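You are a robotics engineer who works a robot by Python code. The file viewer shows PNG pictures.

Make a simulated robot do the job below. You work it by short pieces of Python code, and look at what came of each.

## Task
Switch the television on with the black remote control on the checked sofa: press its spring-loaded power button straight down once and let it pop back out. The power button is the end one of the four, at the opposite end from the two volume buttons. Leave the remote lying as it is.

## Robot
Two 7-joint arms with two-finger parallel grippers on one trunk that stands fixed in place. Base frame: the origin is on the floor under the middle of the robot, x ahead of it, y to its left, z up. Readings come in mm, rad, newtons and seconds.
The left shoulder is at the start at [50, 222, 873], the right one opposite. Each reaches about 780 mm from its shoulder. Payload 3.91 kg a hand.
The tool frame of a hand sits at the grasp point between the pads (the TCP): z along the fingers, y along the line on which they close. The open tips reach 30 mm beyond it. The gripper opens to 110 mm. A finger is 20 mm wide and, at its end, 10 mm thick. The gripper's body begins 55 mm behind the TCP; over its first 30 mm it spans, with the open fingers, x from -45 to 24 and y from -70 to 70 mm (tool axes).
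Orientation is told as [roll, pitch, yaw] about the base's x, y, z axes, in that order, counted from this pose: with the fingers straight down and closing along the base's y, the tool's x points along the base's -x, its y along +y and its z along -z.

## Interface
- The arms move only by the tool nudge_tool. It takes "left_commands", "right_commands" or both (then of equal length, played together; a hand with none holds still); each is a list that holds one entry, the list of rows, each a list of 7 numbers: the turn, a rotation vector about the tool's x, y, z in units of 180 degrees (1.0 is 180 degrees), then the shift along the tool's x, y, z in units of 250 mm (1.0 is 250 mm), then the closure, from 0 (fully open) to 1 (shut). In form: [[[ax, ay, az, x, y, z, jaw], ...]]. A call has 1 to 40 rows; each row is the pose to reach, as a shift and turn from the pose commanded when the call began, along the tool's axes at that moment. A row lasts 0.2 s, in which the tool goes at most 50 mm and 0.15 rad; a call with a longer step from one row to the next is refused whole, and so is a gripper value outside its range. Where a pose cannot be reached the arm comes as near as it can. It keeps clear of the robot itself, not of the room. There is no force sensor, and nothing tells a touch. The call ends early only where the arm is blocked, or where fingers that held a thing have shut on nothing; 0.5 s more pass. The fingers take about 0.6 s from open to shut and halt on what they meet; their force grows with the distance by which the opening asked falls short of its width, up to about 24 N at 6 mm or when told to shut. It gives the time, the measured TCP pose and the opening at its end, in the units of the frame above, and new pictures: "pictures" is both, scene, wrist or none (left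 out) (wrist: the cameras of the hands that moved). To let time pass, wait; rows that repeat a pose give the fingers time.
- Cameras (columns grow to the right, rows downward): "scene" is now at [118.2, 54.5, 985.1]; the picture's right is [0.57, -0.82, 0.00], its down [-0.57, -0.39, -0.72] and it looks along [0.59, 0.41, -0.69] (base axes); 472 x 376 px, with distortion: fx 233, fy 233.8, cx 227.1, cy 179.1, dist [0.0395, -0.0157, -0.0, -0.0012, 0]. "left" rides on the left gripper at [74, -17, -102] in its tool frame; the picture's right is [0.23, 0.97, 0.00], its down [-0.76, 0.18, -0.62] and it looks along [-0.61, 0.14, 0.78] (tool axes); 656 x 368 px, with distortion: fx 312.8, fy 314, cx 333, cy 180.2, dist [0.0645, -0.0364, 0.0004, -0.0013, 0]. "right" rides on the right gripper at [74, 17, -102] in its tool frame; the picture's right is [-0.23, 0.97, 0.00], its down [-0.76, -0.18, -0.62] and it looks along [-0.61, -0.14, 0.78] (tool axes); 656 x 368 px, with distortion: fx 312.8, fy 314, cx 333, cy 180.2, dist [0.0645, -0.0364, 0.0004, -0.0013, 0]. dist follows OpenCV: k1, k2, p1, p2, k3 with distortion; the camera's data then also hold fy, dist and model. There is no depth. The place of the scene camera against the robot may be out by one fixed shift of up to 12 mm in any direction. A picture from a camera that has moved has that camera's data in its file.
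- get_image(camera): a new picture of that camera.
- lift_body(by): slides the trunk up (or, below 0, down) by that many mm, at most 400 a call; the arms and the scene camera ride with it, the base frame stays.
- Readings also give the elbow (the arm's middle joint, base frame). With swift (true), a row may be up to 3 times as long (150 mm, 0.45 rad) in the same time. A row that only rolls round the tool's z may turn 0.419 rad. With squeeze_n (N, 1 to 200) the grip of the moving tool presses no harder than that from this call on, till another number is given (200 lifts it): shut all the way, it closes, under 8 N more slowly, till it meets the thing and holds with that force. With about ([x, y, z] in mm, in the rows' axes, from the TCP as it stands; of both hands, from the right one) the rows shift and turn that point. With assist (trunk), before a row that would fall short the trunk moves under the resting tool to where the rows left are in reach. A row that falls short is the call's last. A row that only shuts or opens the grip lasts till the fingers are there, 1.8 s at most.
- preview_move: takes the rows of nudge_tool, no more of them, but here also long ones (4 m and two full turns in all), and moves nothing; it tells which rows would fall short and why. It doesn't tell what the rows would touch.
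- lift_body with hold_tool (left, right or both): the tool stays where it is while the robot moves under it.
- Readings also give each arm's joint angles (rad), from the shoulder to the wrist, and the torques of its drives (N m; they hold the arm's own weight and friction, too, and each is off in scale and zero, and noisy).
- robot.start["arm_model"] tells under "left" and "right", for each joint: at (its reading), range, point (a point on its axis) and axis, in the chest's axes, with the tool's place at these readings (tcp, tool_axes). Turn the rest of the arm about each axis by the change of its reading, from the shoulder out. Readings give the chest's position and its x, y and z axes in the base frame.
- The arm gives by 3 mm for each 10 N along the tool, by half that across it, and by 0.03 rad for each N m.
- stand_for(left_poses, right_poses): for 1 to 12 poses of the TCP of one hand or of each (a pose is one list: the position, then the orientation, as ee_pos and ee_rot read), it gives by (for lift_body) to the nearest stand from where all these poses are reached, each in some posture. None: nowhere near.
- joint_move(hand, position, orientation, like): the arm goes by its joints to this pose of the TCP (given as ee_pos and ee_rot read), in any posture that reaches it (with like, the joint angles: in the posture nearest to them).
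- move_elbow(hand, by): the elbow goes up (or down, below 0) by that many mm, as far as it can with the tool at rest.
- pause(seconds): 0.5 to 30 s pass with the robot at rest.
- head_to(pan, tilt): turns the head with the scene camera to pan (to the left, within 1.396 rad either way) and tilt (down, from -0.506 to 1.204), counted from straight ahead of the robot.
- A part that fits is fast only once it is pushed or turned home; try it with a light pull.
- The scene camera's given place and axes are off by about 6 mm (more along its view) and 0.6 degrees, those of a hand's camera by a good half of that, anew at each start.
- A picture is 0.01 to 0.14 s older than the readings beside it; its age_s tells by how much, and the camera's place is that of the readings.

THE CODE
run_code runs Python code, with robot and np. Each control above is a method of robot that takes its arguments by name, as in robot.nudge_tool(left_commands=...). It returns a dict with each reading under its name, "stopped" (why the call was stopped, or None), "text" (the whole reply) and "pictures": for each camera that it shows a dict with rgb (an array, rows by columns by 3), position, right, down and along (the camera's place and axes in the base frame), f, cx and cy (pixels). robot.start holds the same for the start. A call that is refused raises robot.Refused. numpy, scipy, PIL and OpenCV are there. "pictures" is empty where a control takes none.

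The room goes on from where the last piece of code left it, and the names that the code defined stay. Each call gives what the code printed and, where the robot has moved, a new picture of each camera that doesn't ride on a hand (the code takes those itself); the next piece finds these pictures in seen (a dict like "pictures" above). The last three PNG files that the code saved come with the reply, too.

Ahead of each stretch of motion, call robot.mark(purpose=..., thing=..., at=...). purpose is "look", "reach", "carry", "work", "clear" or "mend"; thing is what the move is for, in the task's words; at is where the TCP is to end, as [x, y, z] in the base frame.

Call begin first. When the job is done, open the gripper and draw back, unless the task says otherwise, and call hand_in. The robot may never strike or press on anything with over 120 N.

Request:
begin()

```text
The code runs in /workdir/runs/start0.
time_s: 0.0
left_ee_pos: [247.0, 364.1, 726.4]
left_ee_rot: [-0.001, 0.001, 0.002]
left_finger_gap: 109.9
left_joint angles: [0.709, 1.951, -0.675, 2.412, 1.815, -1.405, 0.578]
left_joint torques: [1.97, 6.97, 5.7, -1.0, 0.04, 0.02, -0.07]
left_elbow: [-4.0, 504.8, 958.5]
right_ee_pos: [436.2, 38.9, 741.0]
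right_ee_rot: [0.001, 0.001, -0.002]
right_finger_gap: 110.2
right_joint angles: [1.735, 0.112, -1.592, 1.426, -1.408, 1.592, -1.829]
right_joint torques: [9.05, 0.14, 6.39, -1.2, 0.01, 0.07, -0.07]
right_elbow: [344.6, -236.1, 923.3]
trunk travel left (down, up): [-115.0, 368.0]
chest position: [1.1, 0.4, 873.9]
chest axes: [[1.0, 0.0004, 0.0], [-0.0004, 1.0, 0.0], [0.0, 0.0, 1.0]]
head pan, tilt: [0.607, 0.761]
at 0 s; pictures: scene
```

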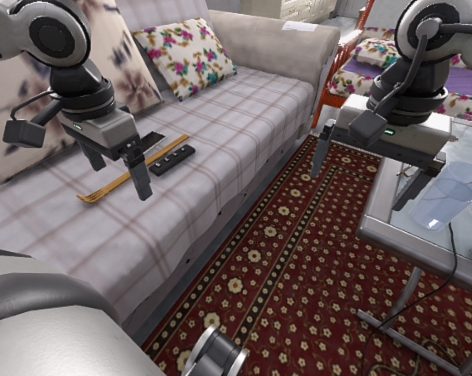

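```python
from PIL import Image
import cv2
print(robot.start.keys())
def save(p,name,s=2,crop=None):
    im=Image.fromarray(np.asarray(p['rgb']).astype(np.uint8))
    if crop: im=im.crop(crop)
    im=im.resize((int(im.width*s),int(im.height*s)),Image.LANCZOS); im.save(name)
P={}
for c in ['scene','left','right']:
    r=robot.get_image(camera=c)
    P[c]=r['pictures'][c]
    print({k:v for k,v in P[c].items() if k!='rgb'})
save(P['scene'],'s.png',3); save(P['left'],'l.png',2); save(P['right'],'r.png',2)
print(robot.start['arm_model'])
```

```text
dict_keys(['stopped', 'text', 'time_s', 'left_ee_pos', 'left_ee_rot', 'left_finger_gap', 'left_joint angles', 'left_joint torques', 'left_elbow', 'right_ee_pos', 'right_ee_rot', 'right_finger_gap', 'right_joint angles', 'right_joint torques', 'right_elbow', 'trunk travel left (down, up)', 'chest position', 'chest axes', 'head pan, tilt', 'pictures', 'arm_model'])
{'position': array([118.2,  54.5, 985.1]), 'right': array([ 0.5716, -0.8205,  0.    ]), 'down': array([-0.5654, -0.3938, -0.7247]), 'along': array([ 0.5947,  0.4142, -0.689 ]), 'f': 233.0, 'cx': 227.1, 'cy': 179.1, 'fy': 233.8, 'dist': array([ 0.0395, -0.0157, -0.    , -0.0012,  0.    ]), 'model': 'radial', 'age_s': 0.031}
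{'position': array([172.8, 346.5, 826.5]), 'right': array([-0.2278,  0.9738, -0.0012]), 'down': array([0.7612, 0.1788, 0.6233]), 'along': array([ 0.6071,  0.141 , -0.782 ]), 'f': 312.8, 'cx': 333.0, 'cy': 180.2, 'fy': 314.0, 'dist': array([ 0.0645, -0.0364,  0.0004, -0.0013,  0.    ]), 'model': 'radial', 'age_s': 0.031}
{'position': array([362.8,  55.1, 842.4]), 'right': array([2.271e-01, 9.739e-01, 7.000e-04]), 'down': array([ 0.7613, -0.178 ,  0.6235]), 'along': array([ 0.6073, -0.1411, -0.7818]), 'f': 312.8, 'cx': 333.0, 'cy': 180.2, 'fy': 314.0, 'dist': array([ 0.0645, -0.0364,  0.0004, -0.0013,  0.    ]), 'model': 'radial', 'age_s': 0.028}
{'left': {'at': [0.7093, 1.95058, -0.67562, 2.41222, 1.81427, -1.40551, 0.57718], 'range': [[-1.15192, 2.96706], [-0.40143, 2.56563], [-2.56563, 2.56563], [0.03491, 2.51327], [-2.86234, 2.86234], [-2.00713, 2.00713], [-3.00197, 3.00197]], 'point': [[50.0, 157.8, 0.0], [50.0, 222.2, 0.0], [28.4, 305.2, 25.1], [-2.5, 503.3, 85.1], [85.0, 469.5, 74.7], [246.9, 364.2, 42.4], [246.9, 364.2, -12.6]], 'axis': [[0.0, -1.0, 0.0], [0.7588, 0.0, 0.6514], [0.2415, -0.9287, -0.2813], [-0.0024, 0.2893, -0.9572], [-0.8268, 0.5379, 0.1647], [-0.5454, -0.8382, -0.0001], [0.0001, -0.0001, 1.0]], 'slides': [False, False, False, False, False, False, False], 'tcp': [246.9, 364.2, -147.6], 'tool_axes': [[-1.0, -0.0004, 0.0001], [-0.0004, 1.0, 0.0001], [-0.0001, 0.0001, -1.0]]}, 'right': {'at': [1.73573, 0.11188, -1.59174, 1.42541, -1.40866, 1.59174, -1.82823], 'range': [[-1.15192, 2.96706], [-0.40143, 2.56563], [-2.56563, 2.56563], [0.03491, 2.51327], [-2.86234, 2.86234], [-2.00713, 2.00713], [-3.00197, 3.00197]], 'point': [[50.0, -157.8, 0.0], [50.0, -222.2, 0.0], [137.5, -232.2, 14.6], [344.0, -235.6, 48.5], [386.5, -151.6, 53.7], [436.3, 37.8, 57.9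], [436.4, 37.8, 2.9]], 'axis': [[0.0, -1.0, 0.0], [0.1642, 0.0, -0.9864], [0.9803, -0.1116, 0.1631], [-0.1618, 0.0209, 0.9866], [0.2544, 0.9669, 0.0213], [-0.9671, 0.2545, -0.0004], [0.0004, 0.0002, -1.0]], 'slides': [False, False, False, False, False, False, False], 'tcp': [436.4, 37.8, -132.1], 'tool_axes': [[-1.0, -0.0002, -0.0004], [-0.0002, 1.0, 0.0002], [0.0004, 0.0002, -1.0]]}}
at 0 s; pictures: s.png, l.png, r.png
```

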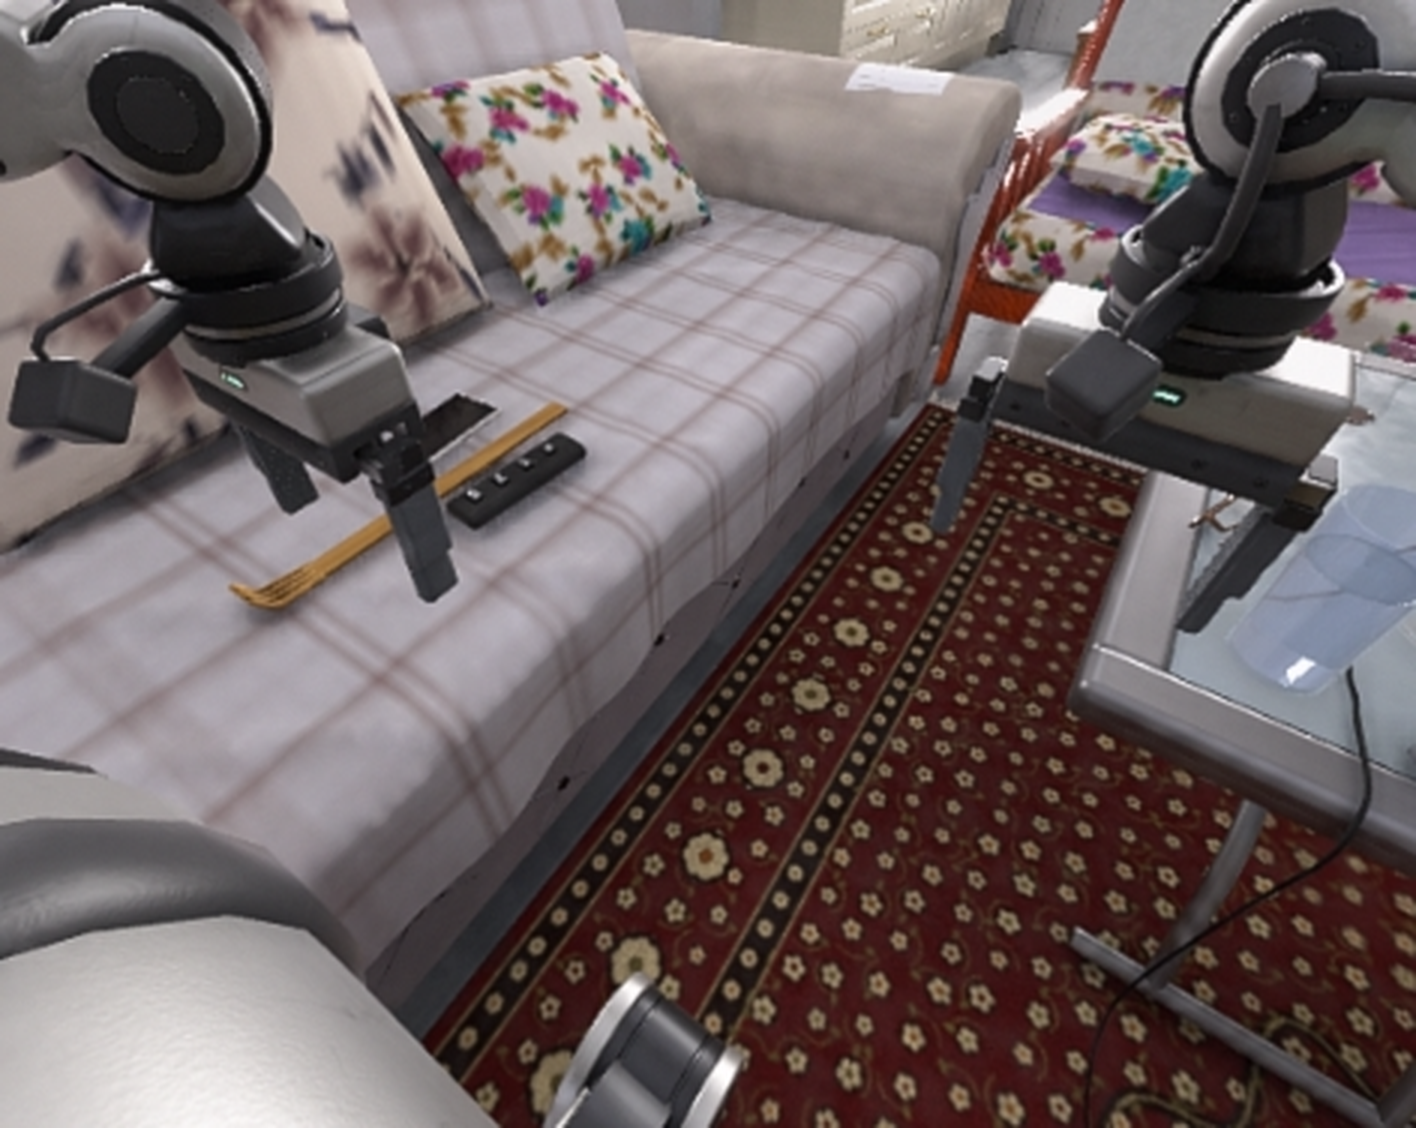

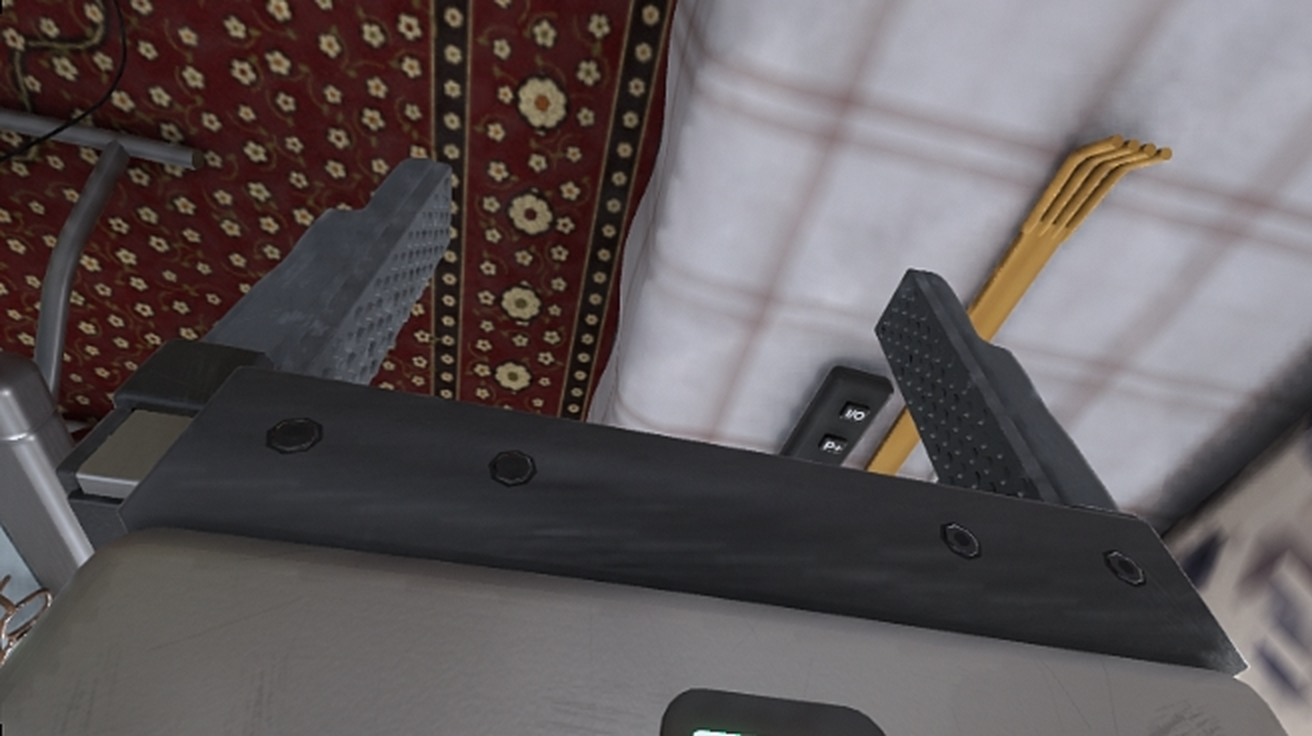

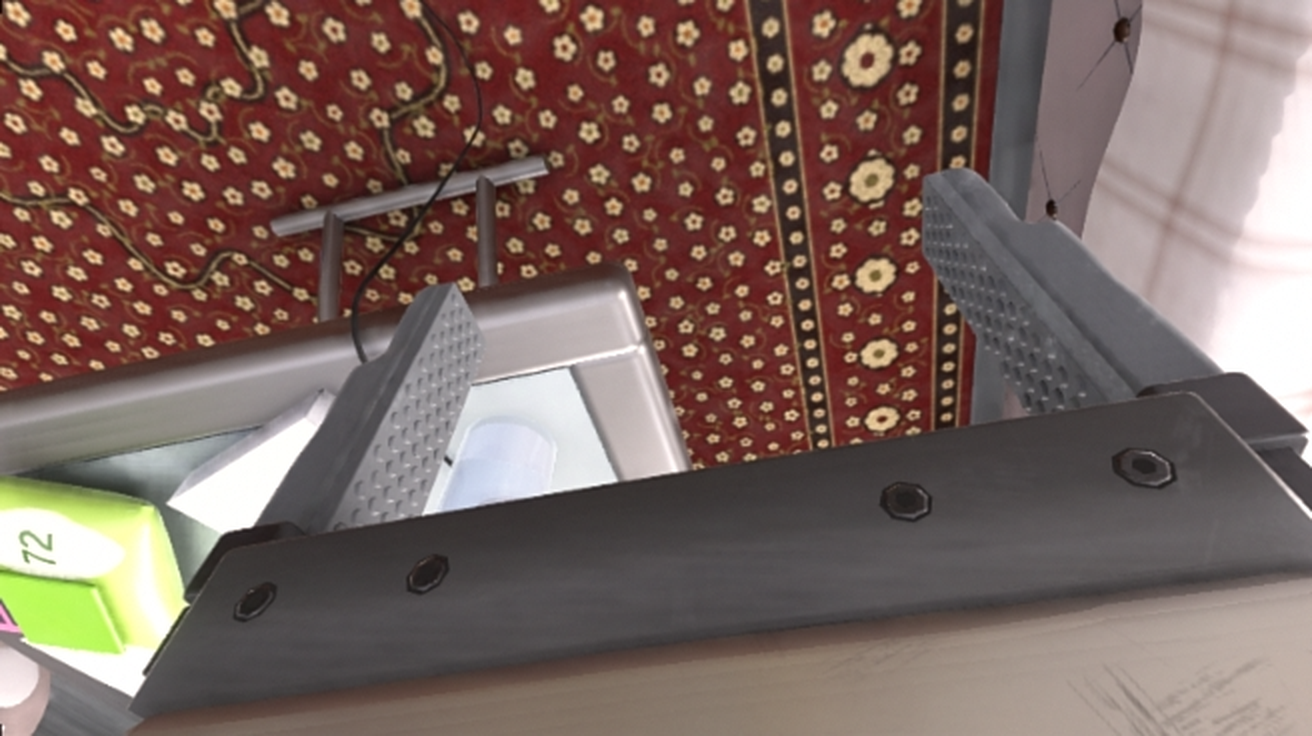

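```python
save(P['scene'],'s.png',12,(130,120,210,190)); save(P['left'],'l.png',12,(380,170,470,245))
```

```text
at 0 s; pictures: s.png, l.png
```

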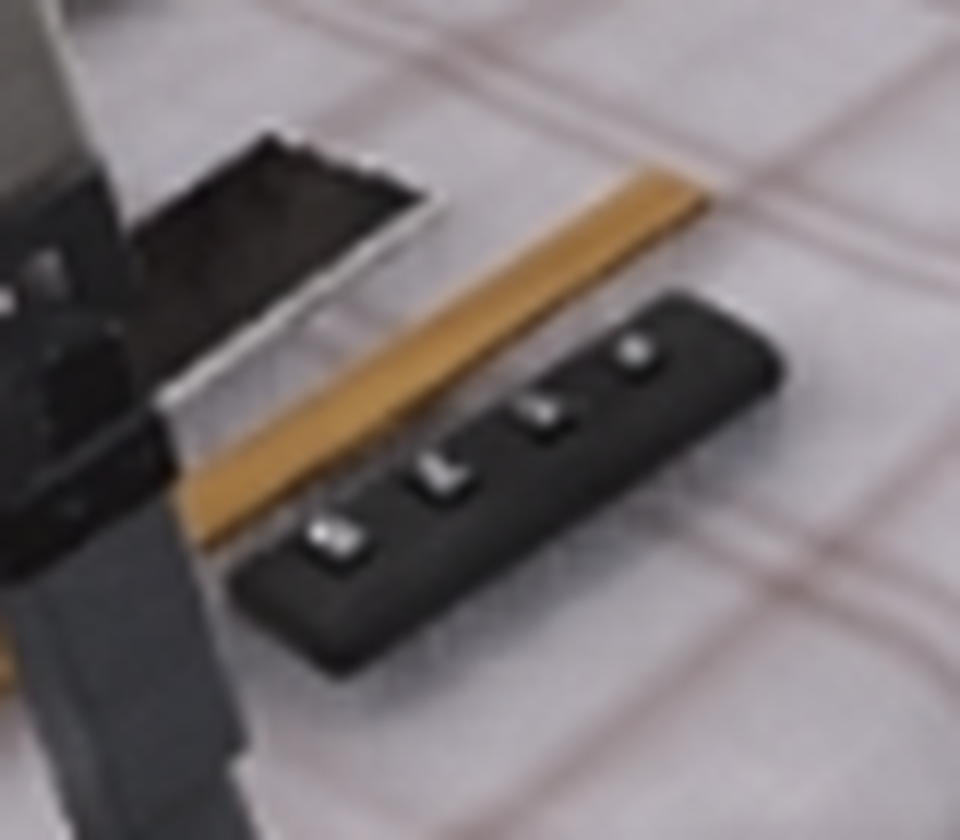

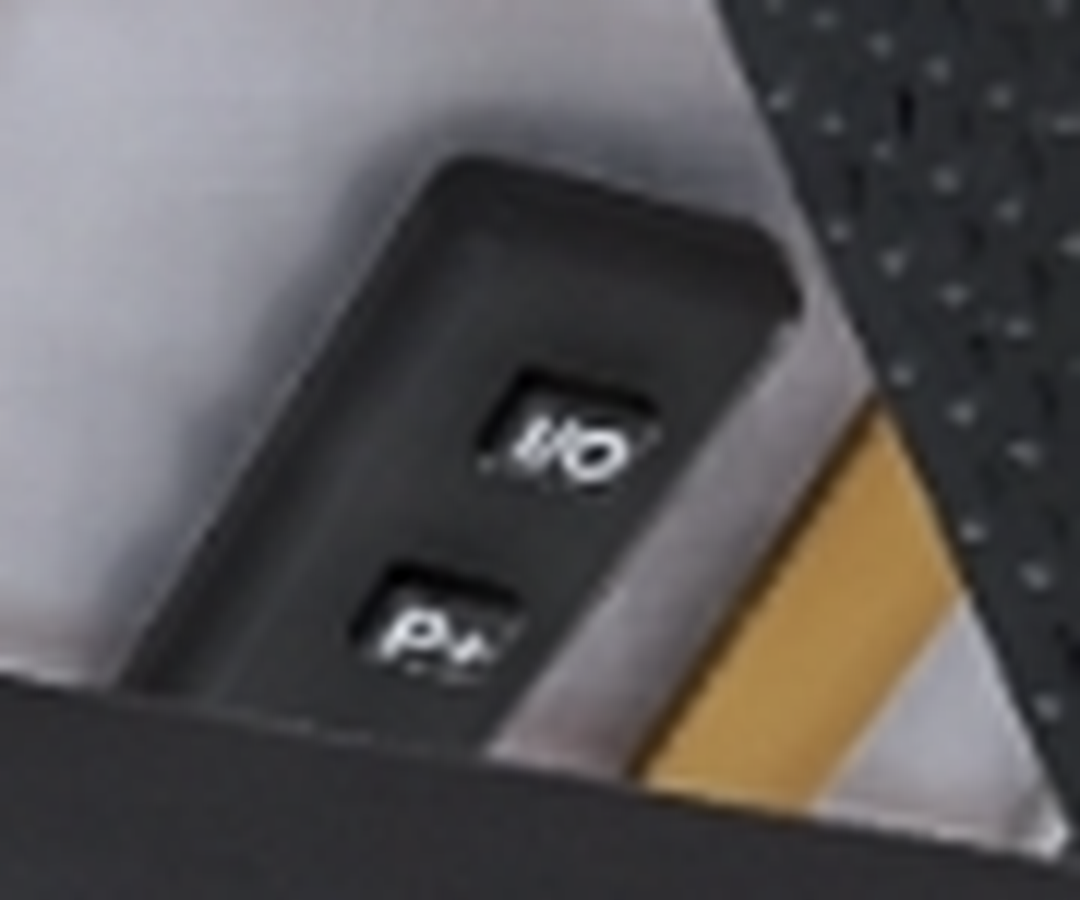

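```python
def ray(p,u,v):
    K=np.array([[p['f'],0,p['cx']],[0,p['fy'],p['cy']],[0,0,1.]])
    n=cv2.undistortPoints(np.array([[[u,v]]],float),K,np.array(p['dist'],float))[0,0]
    d=n[0]*np.array(p['right'])+n[1]*np.array(p['down'])+np.array(p['along'])
    return np.array(p['position'],float),d/np.linalg.norm(d)
def proj(p,X):
    K=np.array([[p['f'],0,p['cx']],[0,p['fy'],p['cy']],[0,0,1.]])
    X=np.atleast_2d(X)-p['position']
    C=X@np.array([p['right'],p['down'],p['along']]).T
    return cv2.projectPoints(C.astype(float),np.zeros(3),np.zeros(3),K,np.array(p['dist'],float))[0][:,0]
def tri(rs):
    A=np.zeros((3,3));b=np.zeros(3)
    for o,d in rs:
        M=np.eye(3)-np.outer(d,d);A+=M;b+=M@o
    X=np.linalg.solve(A,b)
    return X,[round(float(np.linalg.norm(np.cross(X-o,d))),2) for o,d in rs]
def onz(r,z):
    o,d=r; return o+d*(z-o[2])/d[2]
def cs(x,y,x0,y0,s): return (x0+x/s-0.5,y0+y/s-0.5)
sb=[cs(335,536,130,120,12),cs(437,470,130,120,12),cs(541,408,130,120,12),cs(634,348,130,120,12)]
lb=[cs(570,447,380,170,12),cs(437,640,380,170,12)]
for a,b in zip(sb,lb):
    print(tri([ray(P['scene'],*a),ray(P['left'],*b)]))
z=tri([ray(P['scene'],*sb[0]),ray(P['left'],*lb[0])])[0][2]
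for a in sb: print(onz(ray(P['scene'],*a),z))
for a in lb: print(onz(ray(P['left'],*a),z))
```

```text
(array([440.08331967, 541.18911824, 518.65383918]), [10.2, 10.2])
(array([475.51639874, 540.82672306, 516.36932231]), [10.54, 10.54])
[452.3030926  550.40222902 518.65383918]
[486.67325899 548.69097898 518.65383918]
[522.03174285 545.14692126 518.65383918]
[556.87760945 543.24254619 518.65383918]
[427.0933417  535.13626983 518.65383918]
[459.34457307 532.66012645 518.65383918]
at 0 s; pictures: none, as the robot has not moved
```

```python
from scipy.spatial.transform import Rotation as Rot
from PIL import ImageDraw
R0=np.diag([-1.,1,-1])
def Rtool(rpy): return Rot.from_euler('xyz',rpy).as_matrix()@R0
def tips(pos,rot,gap):
    R=Rtool(rot); out=[]
    for s in(-1,1):
        for x in(-10,10):
            for y in (gap/2,gap/2+10):
                out.append(np.array(pos)+R@np.array([x,s*y,30]))
    return np.array(out)
def overlay(p,X,name,s,crop=None):
    im=Image.fromarray(np.asarray(p['rgb']).astype(np.uint8))
    x0=y0=0
    if crop: im=im.crop(crop);x0,y0=crop[:2]
    im=im.resize((int(im.width*s),int(im.height*s)),Image.LANCZOS)
    d=ImageDraw.Draw(im)
    for u,v in proj(p,X):
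        x=(u+.5-x0)*s;y=(v+.5-y0)*s
        d.ellipse([x-3,y-3,x+3,y+3],fill=(0,255,0))
    im.save(name)
S=robot.start
TL=tips(S['left_ee_pos'],S['left_ee_rot'],110);TR=tips(S['right_ee_pos'],S['right_ee_rot'],110)
overlay(P['scene'],np.vstack([TL,TR]),'s.png',4,(60,100,440,240))
overlay(P['left'],TL,'l.png',4,(150,50,510,200))
for z in (500,550,650):
    print(robot.stand_for(left_poses=[[445,545,z,0,0,0]])['text'])
```

```text
by: -100.0
by: -100.0
by: 0.0
at 0 s; pictures: scene, s.png, l.png
```

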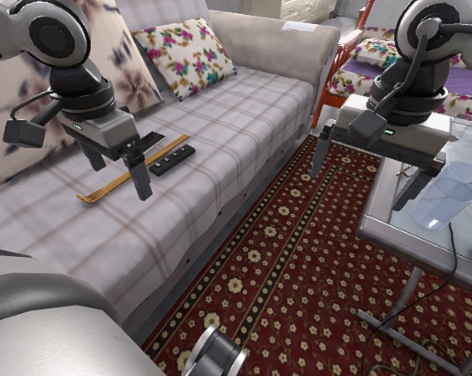

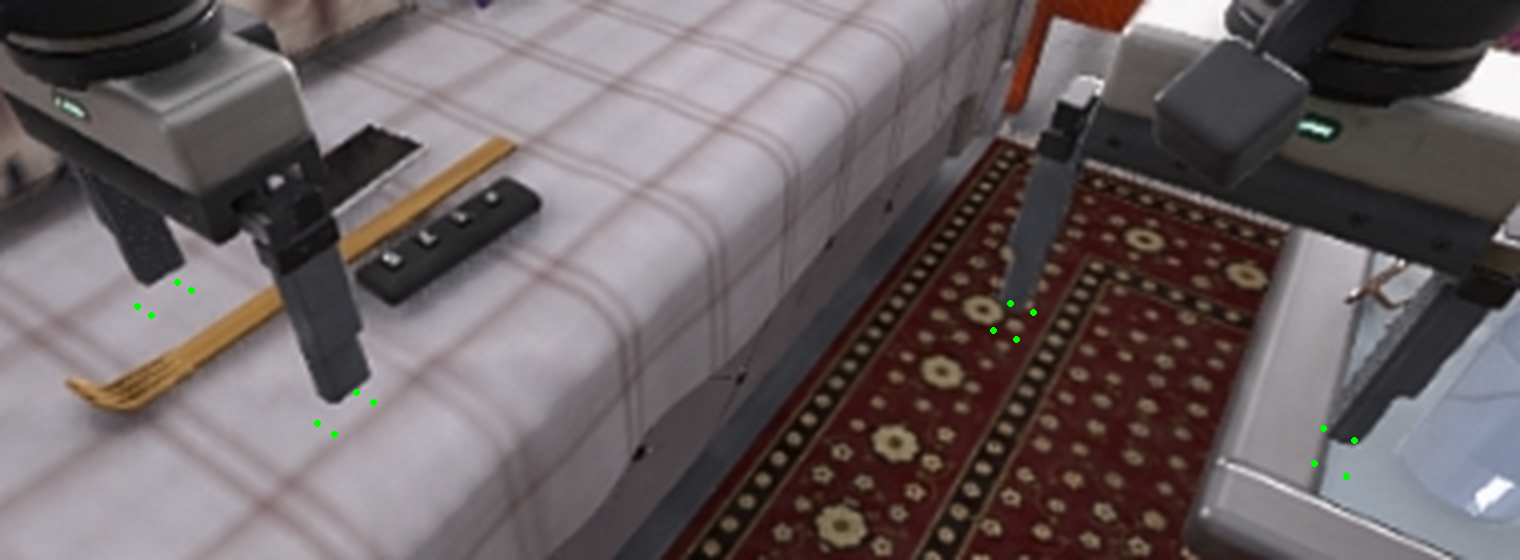

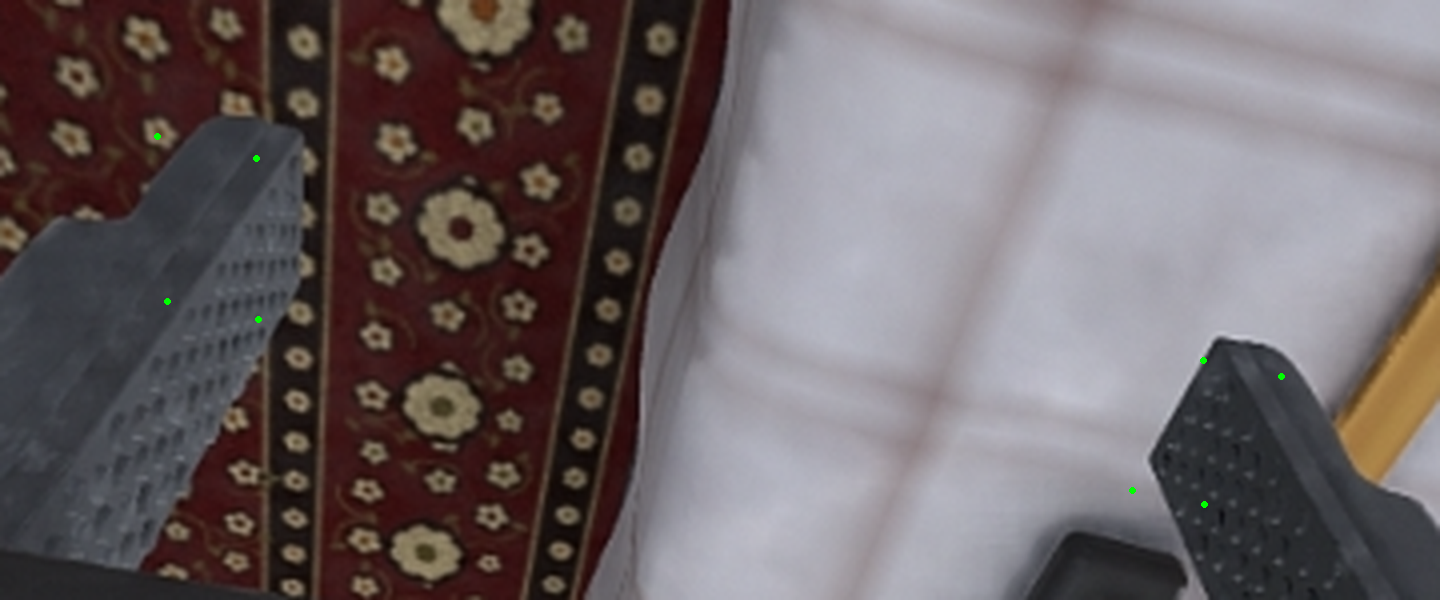

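```python
from scipy.optimize import least_squares
def corr(p,c):
    # c: shift (cam axes, mm) and rotation (cam axes, rad)
    A=np.array([p['right'],p['down'],p['along']]).T
    A2=A@Rot.from_rotvec(c[3:6]).as_matrix()
    q=dict(p);q['position']=np.array(p['position'])+A@c[:3];q['right'],q['down'],q['along']=A2.T
    return q
Lp=np.array(S['left_ee_pos']);Rp=np.array(S['right_ee_pos'])
RL=Rtool(S['left_ee_rot'])
# fingertip observations
so=[(Lp+[-10,55,-30],cs(148,286,60,100,4)),(Lp+[10,55,-30],cs(184,264,60,100,4)),(Lp+[-10,-63,-30],cs(336,404,60,100,4)),(Lp+[10,-63,-30],cs(371,376,60,100,4)),
    (Rp+[-10,59,-30],cs(1015,308,60,100,4)),(Rp+[-10,-59,-30],cs(1343,440,60,100,4))]
lo=[(Lp+RL@[10,55,30],cs(1218,337,150,50,4)),(Lp+RL@[-10,55,30],cs(1149,459,150,50,4)),(Lp+RL@[10,-55,30],cs(302,128,150,50,4)),(Lp+RL@[-10,-55,30],cs(302,280,150,50,4))]
pairs=[(sb[0],lb[0]),(sb[1],lb[1]),(cs(400,655,0,0,3),cs(935,415,150,50,4))]
floor=[(cs(706,857,0,0,3),cs(541,103,0,0,2)),(cs(763,768,0,0,3),cs(530,214,0,0,2)),(cs(811,694,0,0,3),cs(521,303,0,0,2)),(cs(851,632,0,0,3),cs(513,376,0,0,2))]
def res(x):
    s=corr(P['scene'],x[:6]);l=corr(P['left'],x[6:12]);r=[]
    r+=list(x[:3]/8)+list(x[3:6]/0.008)+list(x[6:9]/3)+list(x[9:12]/0.005)
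    for X,uv in so:r+=list((proj(s,X)[0]-uv)/1.5)
    for X,uv in lo:r+=list((proj(l,X)[0]-uv)/2)
    Xs=x[12:].reshape(-1,3)
    for X,(a,b) in zip(Xs,pairs+floor):
        r+=list((proj(s,X)[0]-a)/.7)+list((proj(l,X)[0]-b)/.7)
    for X in Xs[len(pairs):]: r.append((X[2]-3)/5)
    return np.array(r)
x0=np.r_[np.zeros(12),np.ravel([tri([ray(P['scene'],*a),ray(P['left'],*b)])[0] for a,b in pairs+floor])]
print(x0[12:].reshape(-1,3).round())
o=least_squares(res,x0,loss='soft_l1',x_scale='jac')
np.set_printoptions(suppress=True,precision=4,linewidth=150)
print(o.x[:12]);print(o.x[12:].reshape(-1,3).round(1));print(o.fun.round(1))
# cup foot and table corner
sc=corr(P['scene'],o.x[:6])
print('table corner',tri([ray(sc,*cs(1085,690,0,0,3)),ray(P['right'],*cs(620,283,0,0,2))]))
print('cup',tri([ray(sc,*cs(1285,655,0,0,3)),ray(P['right'],*cs(508,455,0,0,2))]))
def rows_to(p0,r0,pts,jaws):
    R=Rtool(r0)
    return [[0,0,0,*(R.T@(np.array(p)-p0)/250),j] for p,j in zip(pts,jaws)]
B=o.x[12:15]
print(robot.preview_move(left_commands=[rows_to(Lp,S['left_ee_rot'],[B+[0,0,h] for h in (150,100,70,50,30,20,10,0)],[1]*8)])['text'])
```

```text
[[440. 541. 519.]
 [476. 541. 516.]
 [277. 405. 600.]
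 [444. 250.  38.]
 [593. 250.  38.]
 [745. 250.  34.]
 [895. 251.  35.]]
[-3.9187  5.13    5.7546 -0.0151  0.0056  0.0016 -3.7413  3.7133 -3.6458 -0.002   0.0027 -0.0019]
[[447.6 547.1 501.6]
 [481.1 543.8 502.9]
 [288.7 407.5 642.5]
 [450.  245.    3.5]
 [604.3 245.3   3.5]
 [759.1 245.5   3. ]
 [912.4 245.6   3.1]]
[ -0.5   0.6   0.7  -1.9   0.7   0.2  -1.2   1.2  -1.2  -0.4   0.5  -0.4  -0.3   0.6   0.4   0.2  -0.9   0.5  -0.2  -0.1   0.2   0.2  -0.4   0.
   0.3  -0.6  -0.    0.3  -0.2   0.2  -0.5   1.3  -0.    0.2   0.    0.1  -0.    0.1   0.    0.    0.5 -54.8   0.   -0.4   0.4  -0.1   0.2  -0.2
   0.2   0.1   0.1   0.   -0.1   0.2  -0.    0.2  -0.    0.2   0.    0.1   0.1   0.1  -0.    0. ]
table corner (array([564.0179, -24.9646, 494.3998]), [2.32, 2.32])
cup (array([ 703.42  , -157.3941,  488.0093]), [0.06, 0.06])
every row is in reach
at 0 s; pictures: scene
```

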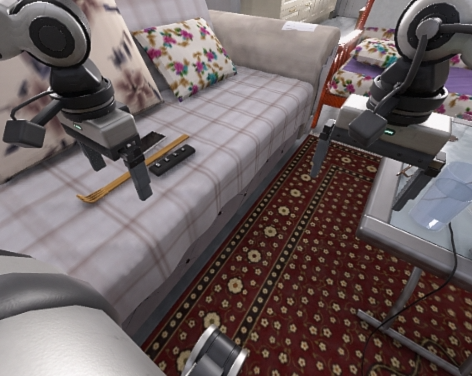

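```python
pairs=[(sb[0],lb[0]),(sb[1],lb[1]),(cs(400,655,0,0,3),cs(850,101,0,0,2))]
x0=np.r_[np.zeros(12),np.ravel([tri([ray(P['scene'],*a),ray(P['left'],*b)])[0] for a,b in pairs+floor])]
o=least_squares(res,x0,loss='soft_l1',x_scale='jac')
print(o.x[:12]);print(o.x[12:].reshape(-1,3).round(1));print(o.fun.round(1))
cov=np.linalg.inv(o.jac.T@o.jac);print(np.sqrt(np.diag(cov))[:18])
B=o.x[12:15]
print(robot.preview_move(left_commands=[rows_to(Lp,S['left_ee_rot'],[B+[0,0,h] for h in (150,100,70,50,30,20,10,0,-20,-40,-60)],[1]*11)])['text'])
w=B+[0,0,30+190]; print(np.linalg.norm(w-[51,222,874]))
m=S['arm_model']['left'];pp=np.array(m['point']);print(np.linalg.norm(pp[3]-pp[1]),np.linalg.norm(pp[5]-pp[3]))
```

```text
[-3.2224  5.7157  3.71   -0.0152  0.0026 -0.0013 -3.8864  4.0043 -2.9977 -0.0012  0.003  -0.001 ]
[[442.6 543.2 507.3]
 [475.6 540.  508.5]
 [254.  463.6 476.2]
 [449.4 245.3   3.2]
 [603.4 245.7   3.6]
 [757.8 246.1   3.4]
 [910.6 246.3   3.7]]
[-0.4  0.7  0.5 -1.9  0.3 -0.2 -1.3  1.3 -1.  -0.2  0.6 -0.2  0.5  0.1  1.2 -0.3 -0.4 -0.   0.3 -0.5  0.1  0.1 -0.7 -0.   0.6 -0.9  0.3  0.1 -0.4
 -0.1 -0.6  1.   0.1 -0.4 -0.  -0.2  0.1 -0.4 -0.  -0.2 -9.4  9.9 -0.2  0.6  0.4 -0.4  0.1 -0.3  0.3 -0.   0.2 -0.1  0.1  0.3  0.1  0.1  0.2  0.3
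  0.2  0.1  0.   0.1  0.1  0.1]
[2.9391 2.5611 2.3627 0.0056 0.0056 0.0039 0.9994 0.9784 1.4067 0.0048 0.0047 0.0042 6.1521 5.2445 7.41   6.6006 5.0855 7.1379]
every row is in reach
527.3166664693982
298.35460445583874 288.7428960165081
at 0 s; pictures: scene
```

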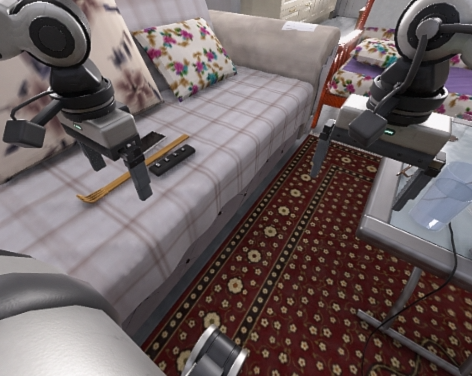

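```python
goal=np.array([443,543,620.])
c1=np.array([443,543,705.])
N=11
ts=np.arange(1,N+1)/N; ss=3*ts**2-2*ts**3
uu=np.linspace(0,1,400)[:,None]
curve=(1-uu)**2*Lp+2*uu*(1-uu)*c1+uu**2*goal
al=np.r_[0,np.cumsum(np.linalg.norm(np.diff(curve,axis=0),axis=1))]
pts=np.array([[np.interp(s*al[-1],al,curve[:,k]) for k in range(3)] for s in ss])
print(np.linalg.norm(np.diff(np.vstack([Lp,pts]),axis=0),axis=1))
rows=rows_to(Lp,[0,0,0],pts,np.clip(ts*1.4,0,1))
rows=[[float(v) for v in r] for r in rows]
pv=robot.preview_move(left_commands=[rows])['text'];print(pv)
assert 'every row' in pv
robot.mark(purpose='reach',thing='power button of the black remote control',at=goal.tolist())
r1=robot.nudge_tool(left_commands=[rows],pictures='both')
print(r1['text'])
L1=robot.get_image(camera='left')['pictures']['left']
save(L1,'l.png',2);save(r1['pictures']['scene'],'s.png',6,(80,40,260,220))
```

```text
[ 7.1045 19.4798 29.1048 35.9789 40.1013 41.4694 40.0754 35.8953 28.9183 19.363   7.099 ]
every row is in reach
time_s: 2.6
left_ee_pos: [442.9, 542.3, 618.1]
left_ee_rot: [-0.001, 0.003, 0.002]
left_finger_gap: 0.0
left_joint angles: [0.791, 1.122, -0.588, 1.169, 1.183, -1.674, -0.133]
left_joint torques: [6.62, 9.31, 6.51, 2.16, 0.01, 0.09, -0.01]
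left_elbow: [161.5, 483.8, 785.7]
right_ee_pos: [436.3, 38.9, 741.0]
right_ee_rot: [0.001, 0.001, -0.002]
right_finger_gap: 110.2
right_joint angles: [1.735, 0.112, -1.592, 1.424, -1.408, 1.592, -1.829]
right_joint torques: [9.11, -0.14, 6.72, -1.21, 0.01, 0.1, -0.02]
right_elbow: [344.6, -236.1, 923.3]
left joints allow a turn about the tool's z of: [2.793, -3.491]
trunk travel left (down, up): [-115.0, 368.0]
chest position: [1.1, 0.4, 873.9]
chest axes: [[1.0, 0.0, 0.0], [0.0, 1.0, -0.0001], [0.0, 0.0001, 1.0]]
head pan, tilt: [0.607, 0.761]
at 3 s; pictures: scene, l.png, s.png
```

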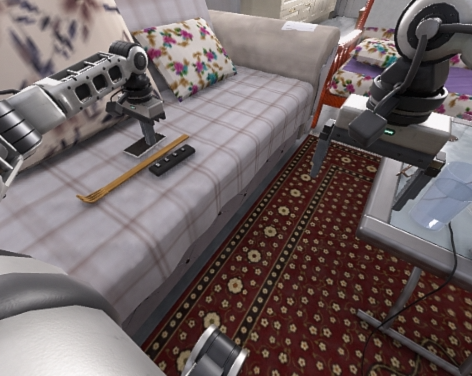

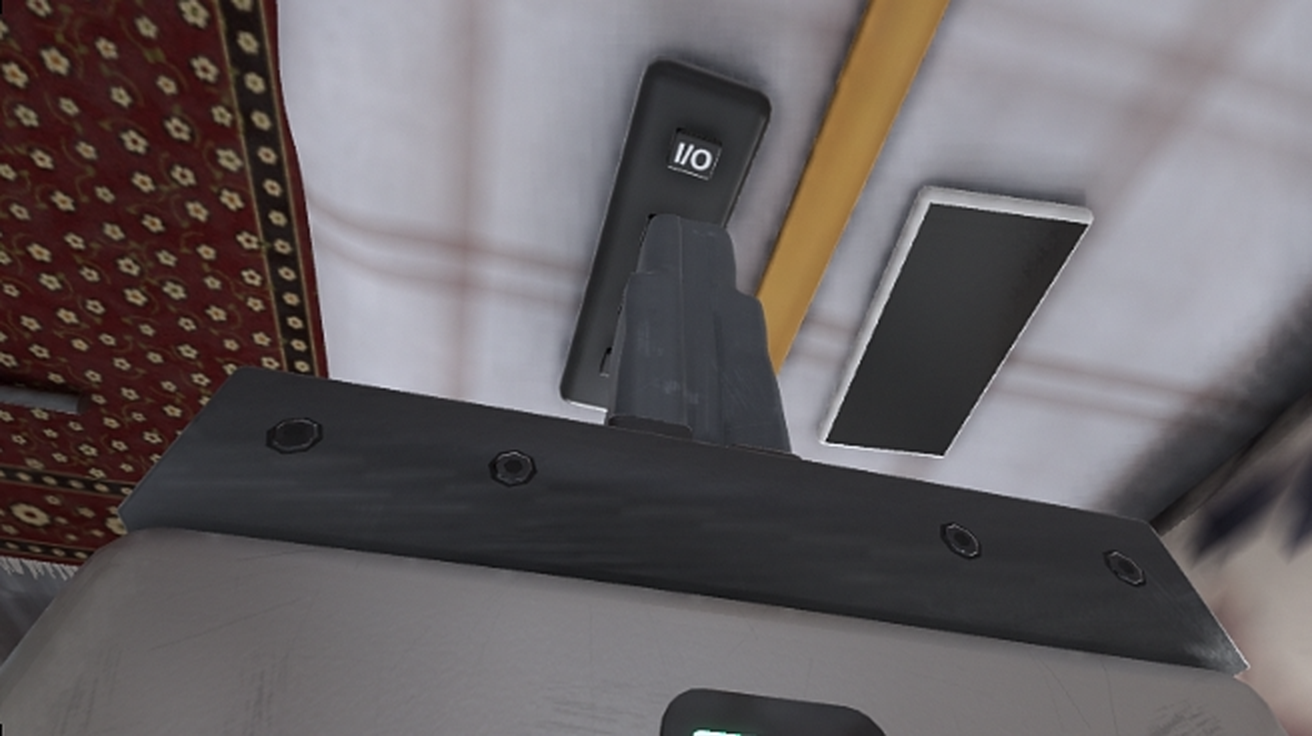

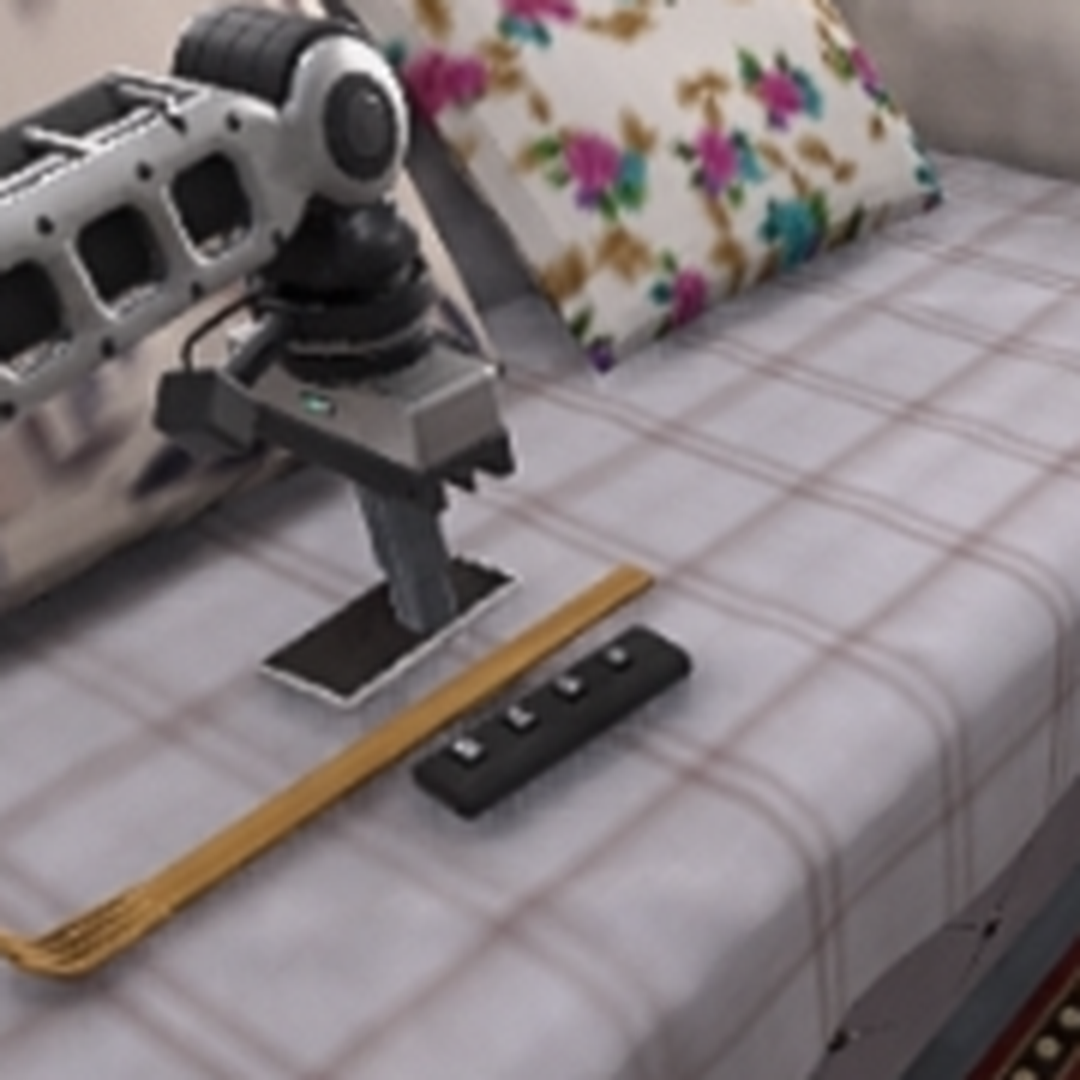

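```python
S1=r1['pictures']['scene']
def savg(p,name,s,crop,g=0.6):
    q=dict(p);q['rgb']=255*(np.asarray(p['rgb'])/255.)**g;save(q,name,s,crop)
savg(L1,'l.png',12,(305,50,390,130))
savg(S1,'s.png',16,(130,120,200,185))
print({k:v for k,v in L1.items() if k!='rgb'})
cl=o.x[6:12]
u1=cs(693,157,0,0,2)
print(tri([ray(P['left'],*lb[0]),ray(L1,*u1)]))
print(tri([ray(corr(P['left'],cl),*lb[0]),ray(corr(L1,cl),*u1)]))
```

```text
{'position': array([369. , 525.2, 719.9]), 'right': array([-0.2262,  0.9741,  0.0018]), 'down': array([0.7628, 0.176 , 0.6222]), 'along': array([ 0.6057,  0.1422, -0.7829]), 'f': 312.8, 'cx': 333.0, 'cy': 180.2, 'fy': 314.0, 'dist': array([ 0.0645, -0.0364,  0.0004, -0.0013,  0.    ]), 'model': 'radial', 'age_s': 0.022}
(array([451.9038, 554.361 , 487.9279]), [0.68, 0.68])
(array([453.4062, 551.5906, 494.1193]), [0.32, 0.32])
at 3 s; pictures: l.png, s.png
```

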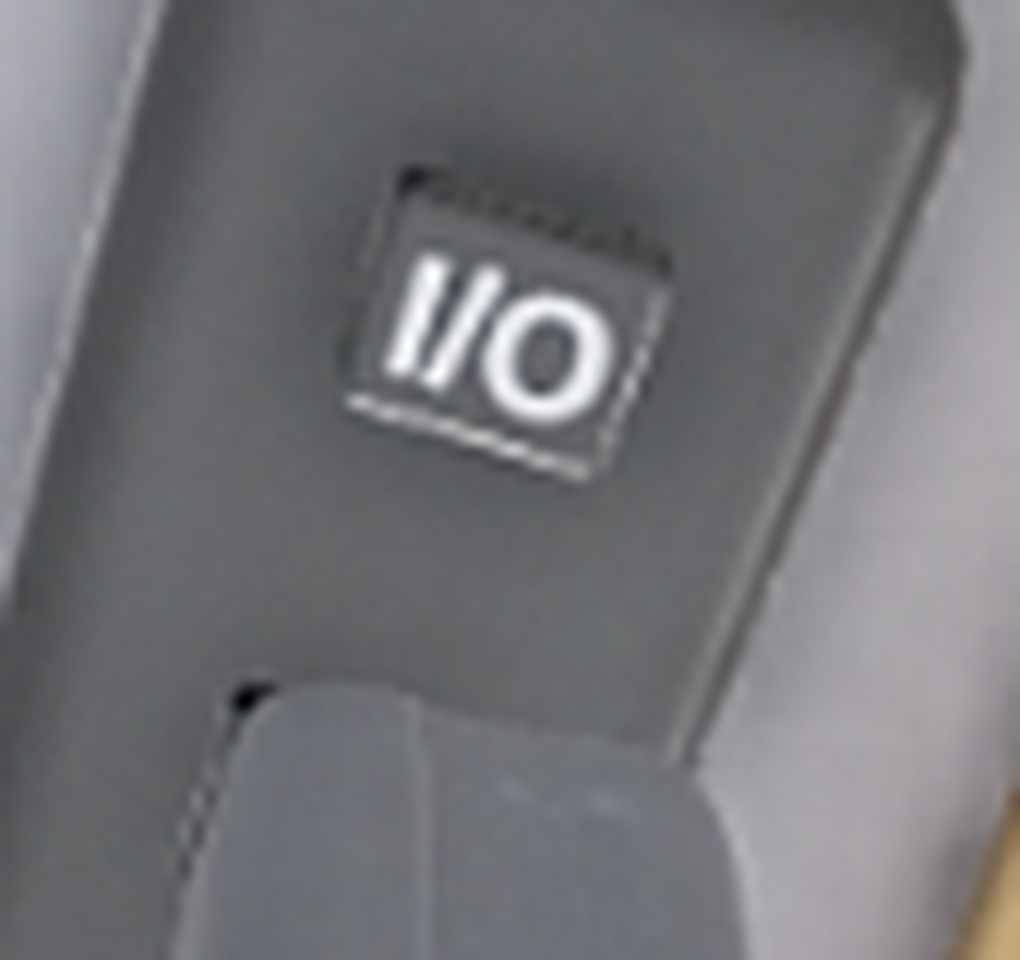

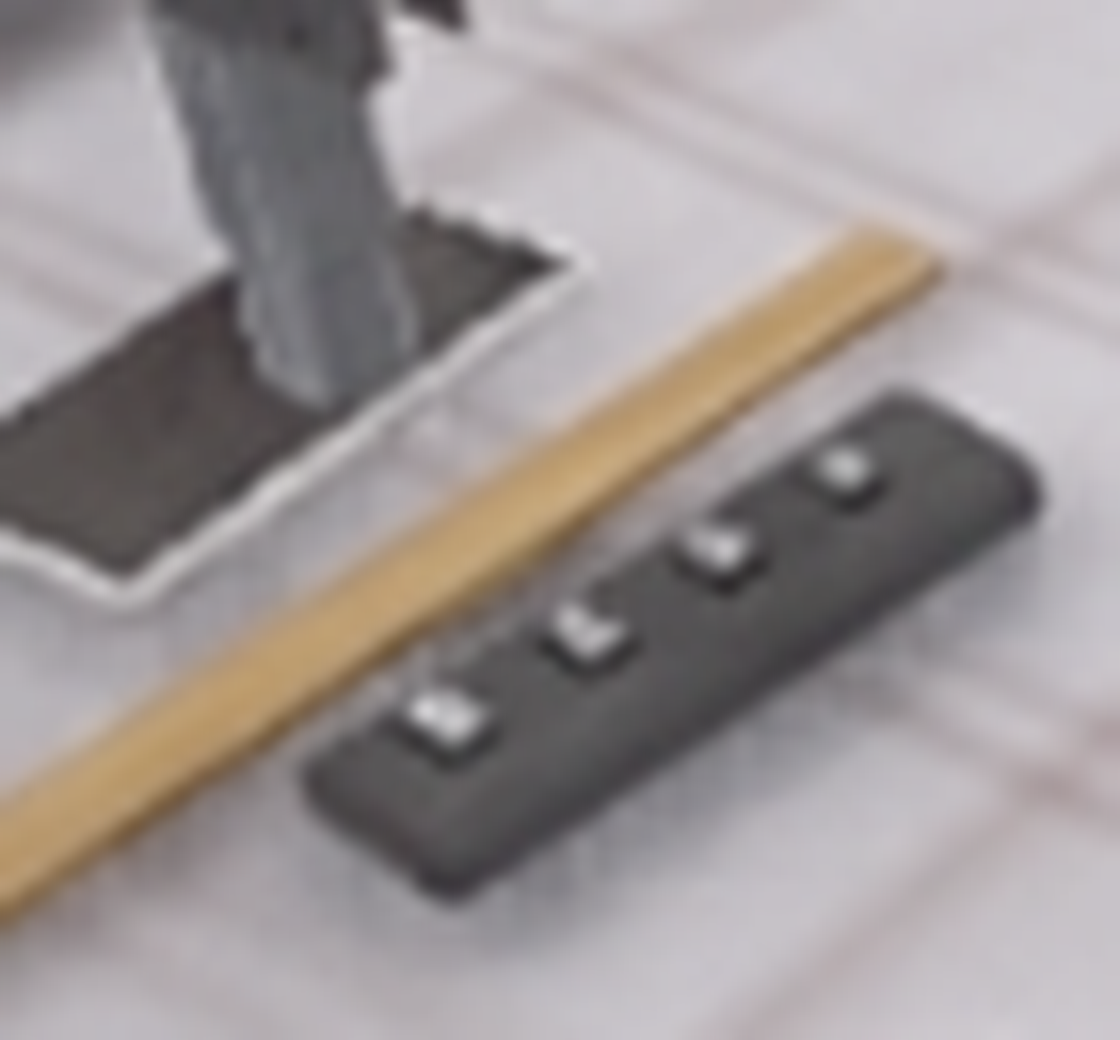

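```python
def camtool(p,Xt):
    # point given in the tool frame -> base, by the camera's nominal mount
    A=np.array([p['right'],p['down'],p['along']]).T
    R=A@At.T
    return np.array(p['position'])+R@(np.array(Xt)-np.array([74,-17,-102.]))
At=Rot.from_matrix(np.array([Rtool(S['left_ee_rot']).T@np.array([P['left']['right'],P['left']['down'],P['left']['along']]).T, Rtool(r1['left_ee_rot']).T@np.array([L1['right'],L1['down'],L1['along']]).T])).mean().as_matrix()
print(At, camtool(P['left'],[0,0,0]),camtool(L1,[0,0,0]))
u1=cs(503,340,305,50,12)
tipobs=[([10,55,30],cs(1218,337,150,50,4)),([-10,55,30],cs(1149,459,150,50,4)),([10,-55,30],cs(302,128,150,50,4)),([-10,-55,30],cs(302,280,150,50,4)),([10,0,30],cs(415,697,305,50,12))]
p1=np.array(r1['left_ee_pos'])
so2=so+[(p1+[-10,-8,-30],cs(322,410,130,120,16))]
views={'s':P['scene'],'l0':P['left'],'l1':L1}
tracks=[{'s':sb[0],'l0':lb[0],'l1':u1},{'s':sb[1],'l0':lb[1]},
 {'s':cs(345,697,80,40,6),'l1':cs(931,203,0,0,2)},{'s':cs(263,665,80,40,6),'l1':cs(1088,224,0,0,2)},{'s':cs(512,578,80,40,6),'l1':cs(826,442,0,0,2)}]+[{'s':a,'l0':b} for a,b in floor]
def bundle():
    hk=[k for k in views if k!='s']; n0=12+6*len(hk)
    def cams(x):
        C={'s':corr(views['s'],x[:6])}
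        for i,k in enumerate(hk): C[k]=corr(views[k],x[6:12]+x[12+6*i:18+6*i])
        return C
    def res(x):
        C=cams(x);r=list(x[:3]/8)+list(x[3:6]/0.008)+list(x[6:9]/3)+list(x[9:12]/0.005)
        for i in range(len(hk)): r+=list(x[12+6*i:15+6*i]/.6)+list(x[15+6*i:18+6*i]/.0015)
        for X,uv in so2:r+=list((proj(C['s'],X)[0]-uv)/1.2)
        l=corr(L1,x[6:12])
        for X,uv in tipobs:r+=list((proj(l,camtool(L1,X))[0]-uv)/2)
        Xs=x[n0:].reshape(-1,3)
        for X,t in zip(Xs,tracks):
            for k,uv in t.items(): r+=list((proj(C[k],X)[0]-uv)/.6)
        for X in Xs[-4:]: r.append((X[2]-3)/6)
        return np.array(r)
    x0=np.r_[np.zeros(n0),np.ravel([tri([ray(views[k],*uv) for k,uv in t.items()])[0] for t in tracks])]
    o=least_squares(res,x0,loss='soft_l1',x_scale='jac')
    sd=np.sqrt(np.diag(np.linalg.inv(o.jac.T@o.jac)))
    print(o.x[:12]);print(o.x[n0:].reshape(-1,3).round(1));print(sd[n0:n0+3]);print(o.fun.round(1))
    return o.x[n0:n0+3],cams(o.x),o.x
B,C,xx=bundle()
cor=[onz(ray(C['l1'],*cs(x,y,305,50,12)),B[2]) for x,y in [(410,200),(670,283),(595,475),(347,400)]]
print(np.array(cor).round(1),np.mean(cor,0))
print([onz(ray(C['s'],*a),B[2]).round(1) for a in sb])
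```

```text
[[ 0.225  -0.7612 -0.6083]
 [ 0.9743  0.1753  0.1412]
 [-0.0008 -0.6244  0.7811]] [246.6508 363.4638 724.3873] [442.6655 542.3285 617.6773]
[-4.4927  6.8141  5.8422 -0.0123  0.0065  0.0003 -4.0131  2.1513 -2.9525 -0.0046  0.0028 -0.0036]
[[451.1 550.8 496.7]
 [481.8 544.8 501.8]
 [451.3 649.3 487. ]
 [448.6 722.4 478. ]
 [590.3 662.5 484.8]
 [451.9 245.6   3.5]
 [606.4 246.1   3.4]
 [761.8 246.5   2.5]
 [915.7 246.8   2.6]]
[1.5808 1.1491 3.5012]
[-0.6  0.9  0.7 -1.5  0.8  0.  -1.3  0.7 -1.  -0.9  0.6 -0.7  0.4  0.2 -0.2 -0.3  0.5  0.  -0.2 -0.1  0.1  0.1 -0.1 -0.1 -0.4  0.4  0.6 -0.2 -1.1
  0.2 -0.2 -0.5  0.3  0.  -0.4 -0.2  0.5  0.  -0.2 -1.  -0.5 -0.1 -0.4 -0.1 -0.6  0.9  3.1  0.4  0.4  0.6  0.6  0.1 -0.2  0.  -0.   0.3  0.   0.1
  0.5 -0.2  0.1 -0.1 -0.5  0.1 -0.1  0.1  0.3 -0.6  0.  -0.2  0.3 -0.2  0.1 -0.2  0.1  0.1  0.   0.  -0.2  0.2 -0.1  0.2 -0.2  0.2 -0.1  0.1  0.1
  0.1 -0.1 -0.1]
[[444.3 543.4 496.7]
 [445.4 559.9 496.7]
 [457.9 558.7 496.7]
 [456.9 542.5 496.7]] [451.1207 551.0987 496.7465]
[array([451.8, 552.6, 496.7]), array([486.4, 550.5, 496.7]), array([521.9, 546.5, 496.7]), array([556.9, 544.1, 496.7])]
at 3 s; pictures: none, as the robot has not moved
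```

```python
N=6
ts=np.arange(1,N+1)/N; ss=3*ts**2-2*ts**3
sl=np.clip(ss*1.3,0,1)
d=np.c_[8.7*sl,8.5*sl,-78.5*ss]
rows=[[float(v) for v in r] for r in rows_to(np.zeros(3),[0,0,0],d,[1]*N)]
robot.mark(purpose='reach',thing='power button of the black remote control',at=[451.5,551,540])
r2=robot.nudge_tool(left_commands=[rows],pictures='both')
print(r2['text'])
L2=robot.get_image(camera='left')['pictures']['left'];S2=robot.get_image(camera='scene')['pictures']['scene']
save(L2,'l.png',2);savg(L2,'l2.png',12,(305,50,390,130));savg(S2,'s.png',16,(130,120,200,185))
```

```text
time_s: 4.2
left_ee_pos: [452.0, 552.3, 539.2]
left_ee_rot: [0.001, 0.003, 0.002]
left_finger_gap: 0.0
left_joint angles: [0.745, 1.004, -0.62, 0.953, 1.119, -1.499, -0.237]
left_joint torques: [7.6, 8.84, 5.47, 2.22, -0.06, 0.03, -0.06]
left_elbow: [176.3, 463.8, 759.8]
right_ee_pos: [436.2, 38.9, 741.0]
right_ee_rot: [0.001, 0.001, -0.002]
right_finger_gap: 110.2
right_joint angles: [1.735, 0.112, -1.592, 1.424, -1.408, 1.592, -1.829]
right_joint torques: [9.02, 0.02, 6.5, -1.17, 0.03, 0.05, -0.08]
right_elbow: [344.6, -236.1, 923.3]
left joints allow a turn about the tool's z of: [2.793, -3.316]
trunk travel left (down, up): [-115.0, 368.0]
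chest position: [1.1, 0.4, 873.9]
chest axes: [[1.0, 0.0, 0.0], [0.0, 1.0, 0.0], [0.0, 0.0, 1.0]]
head pan, tilt: [0.607, 0.761]
at 4 s; pictures: scene, l.png, l2.png, s.png
```

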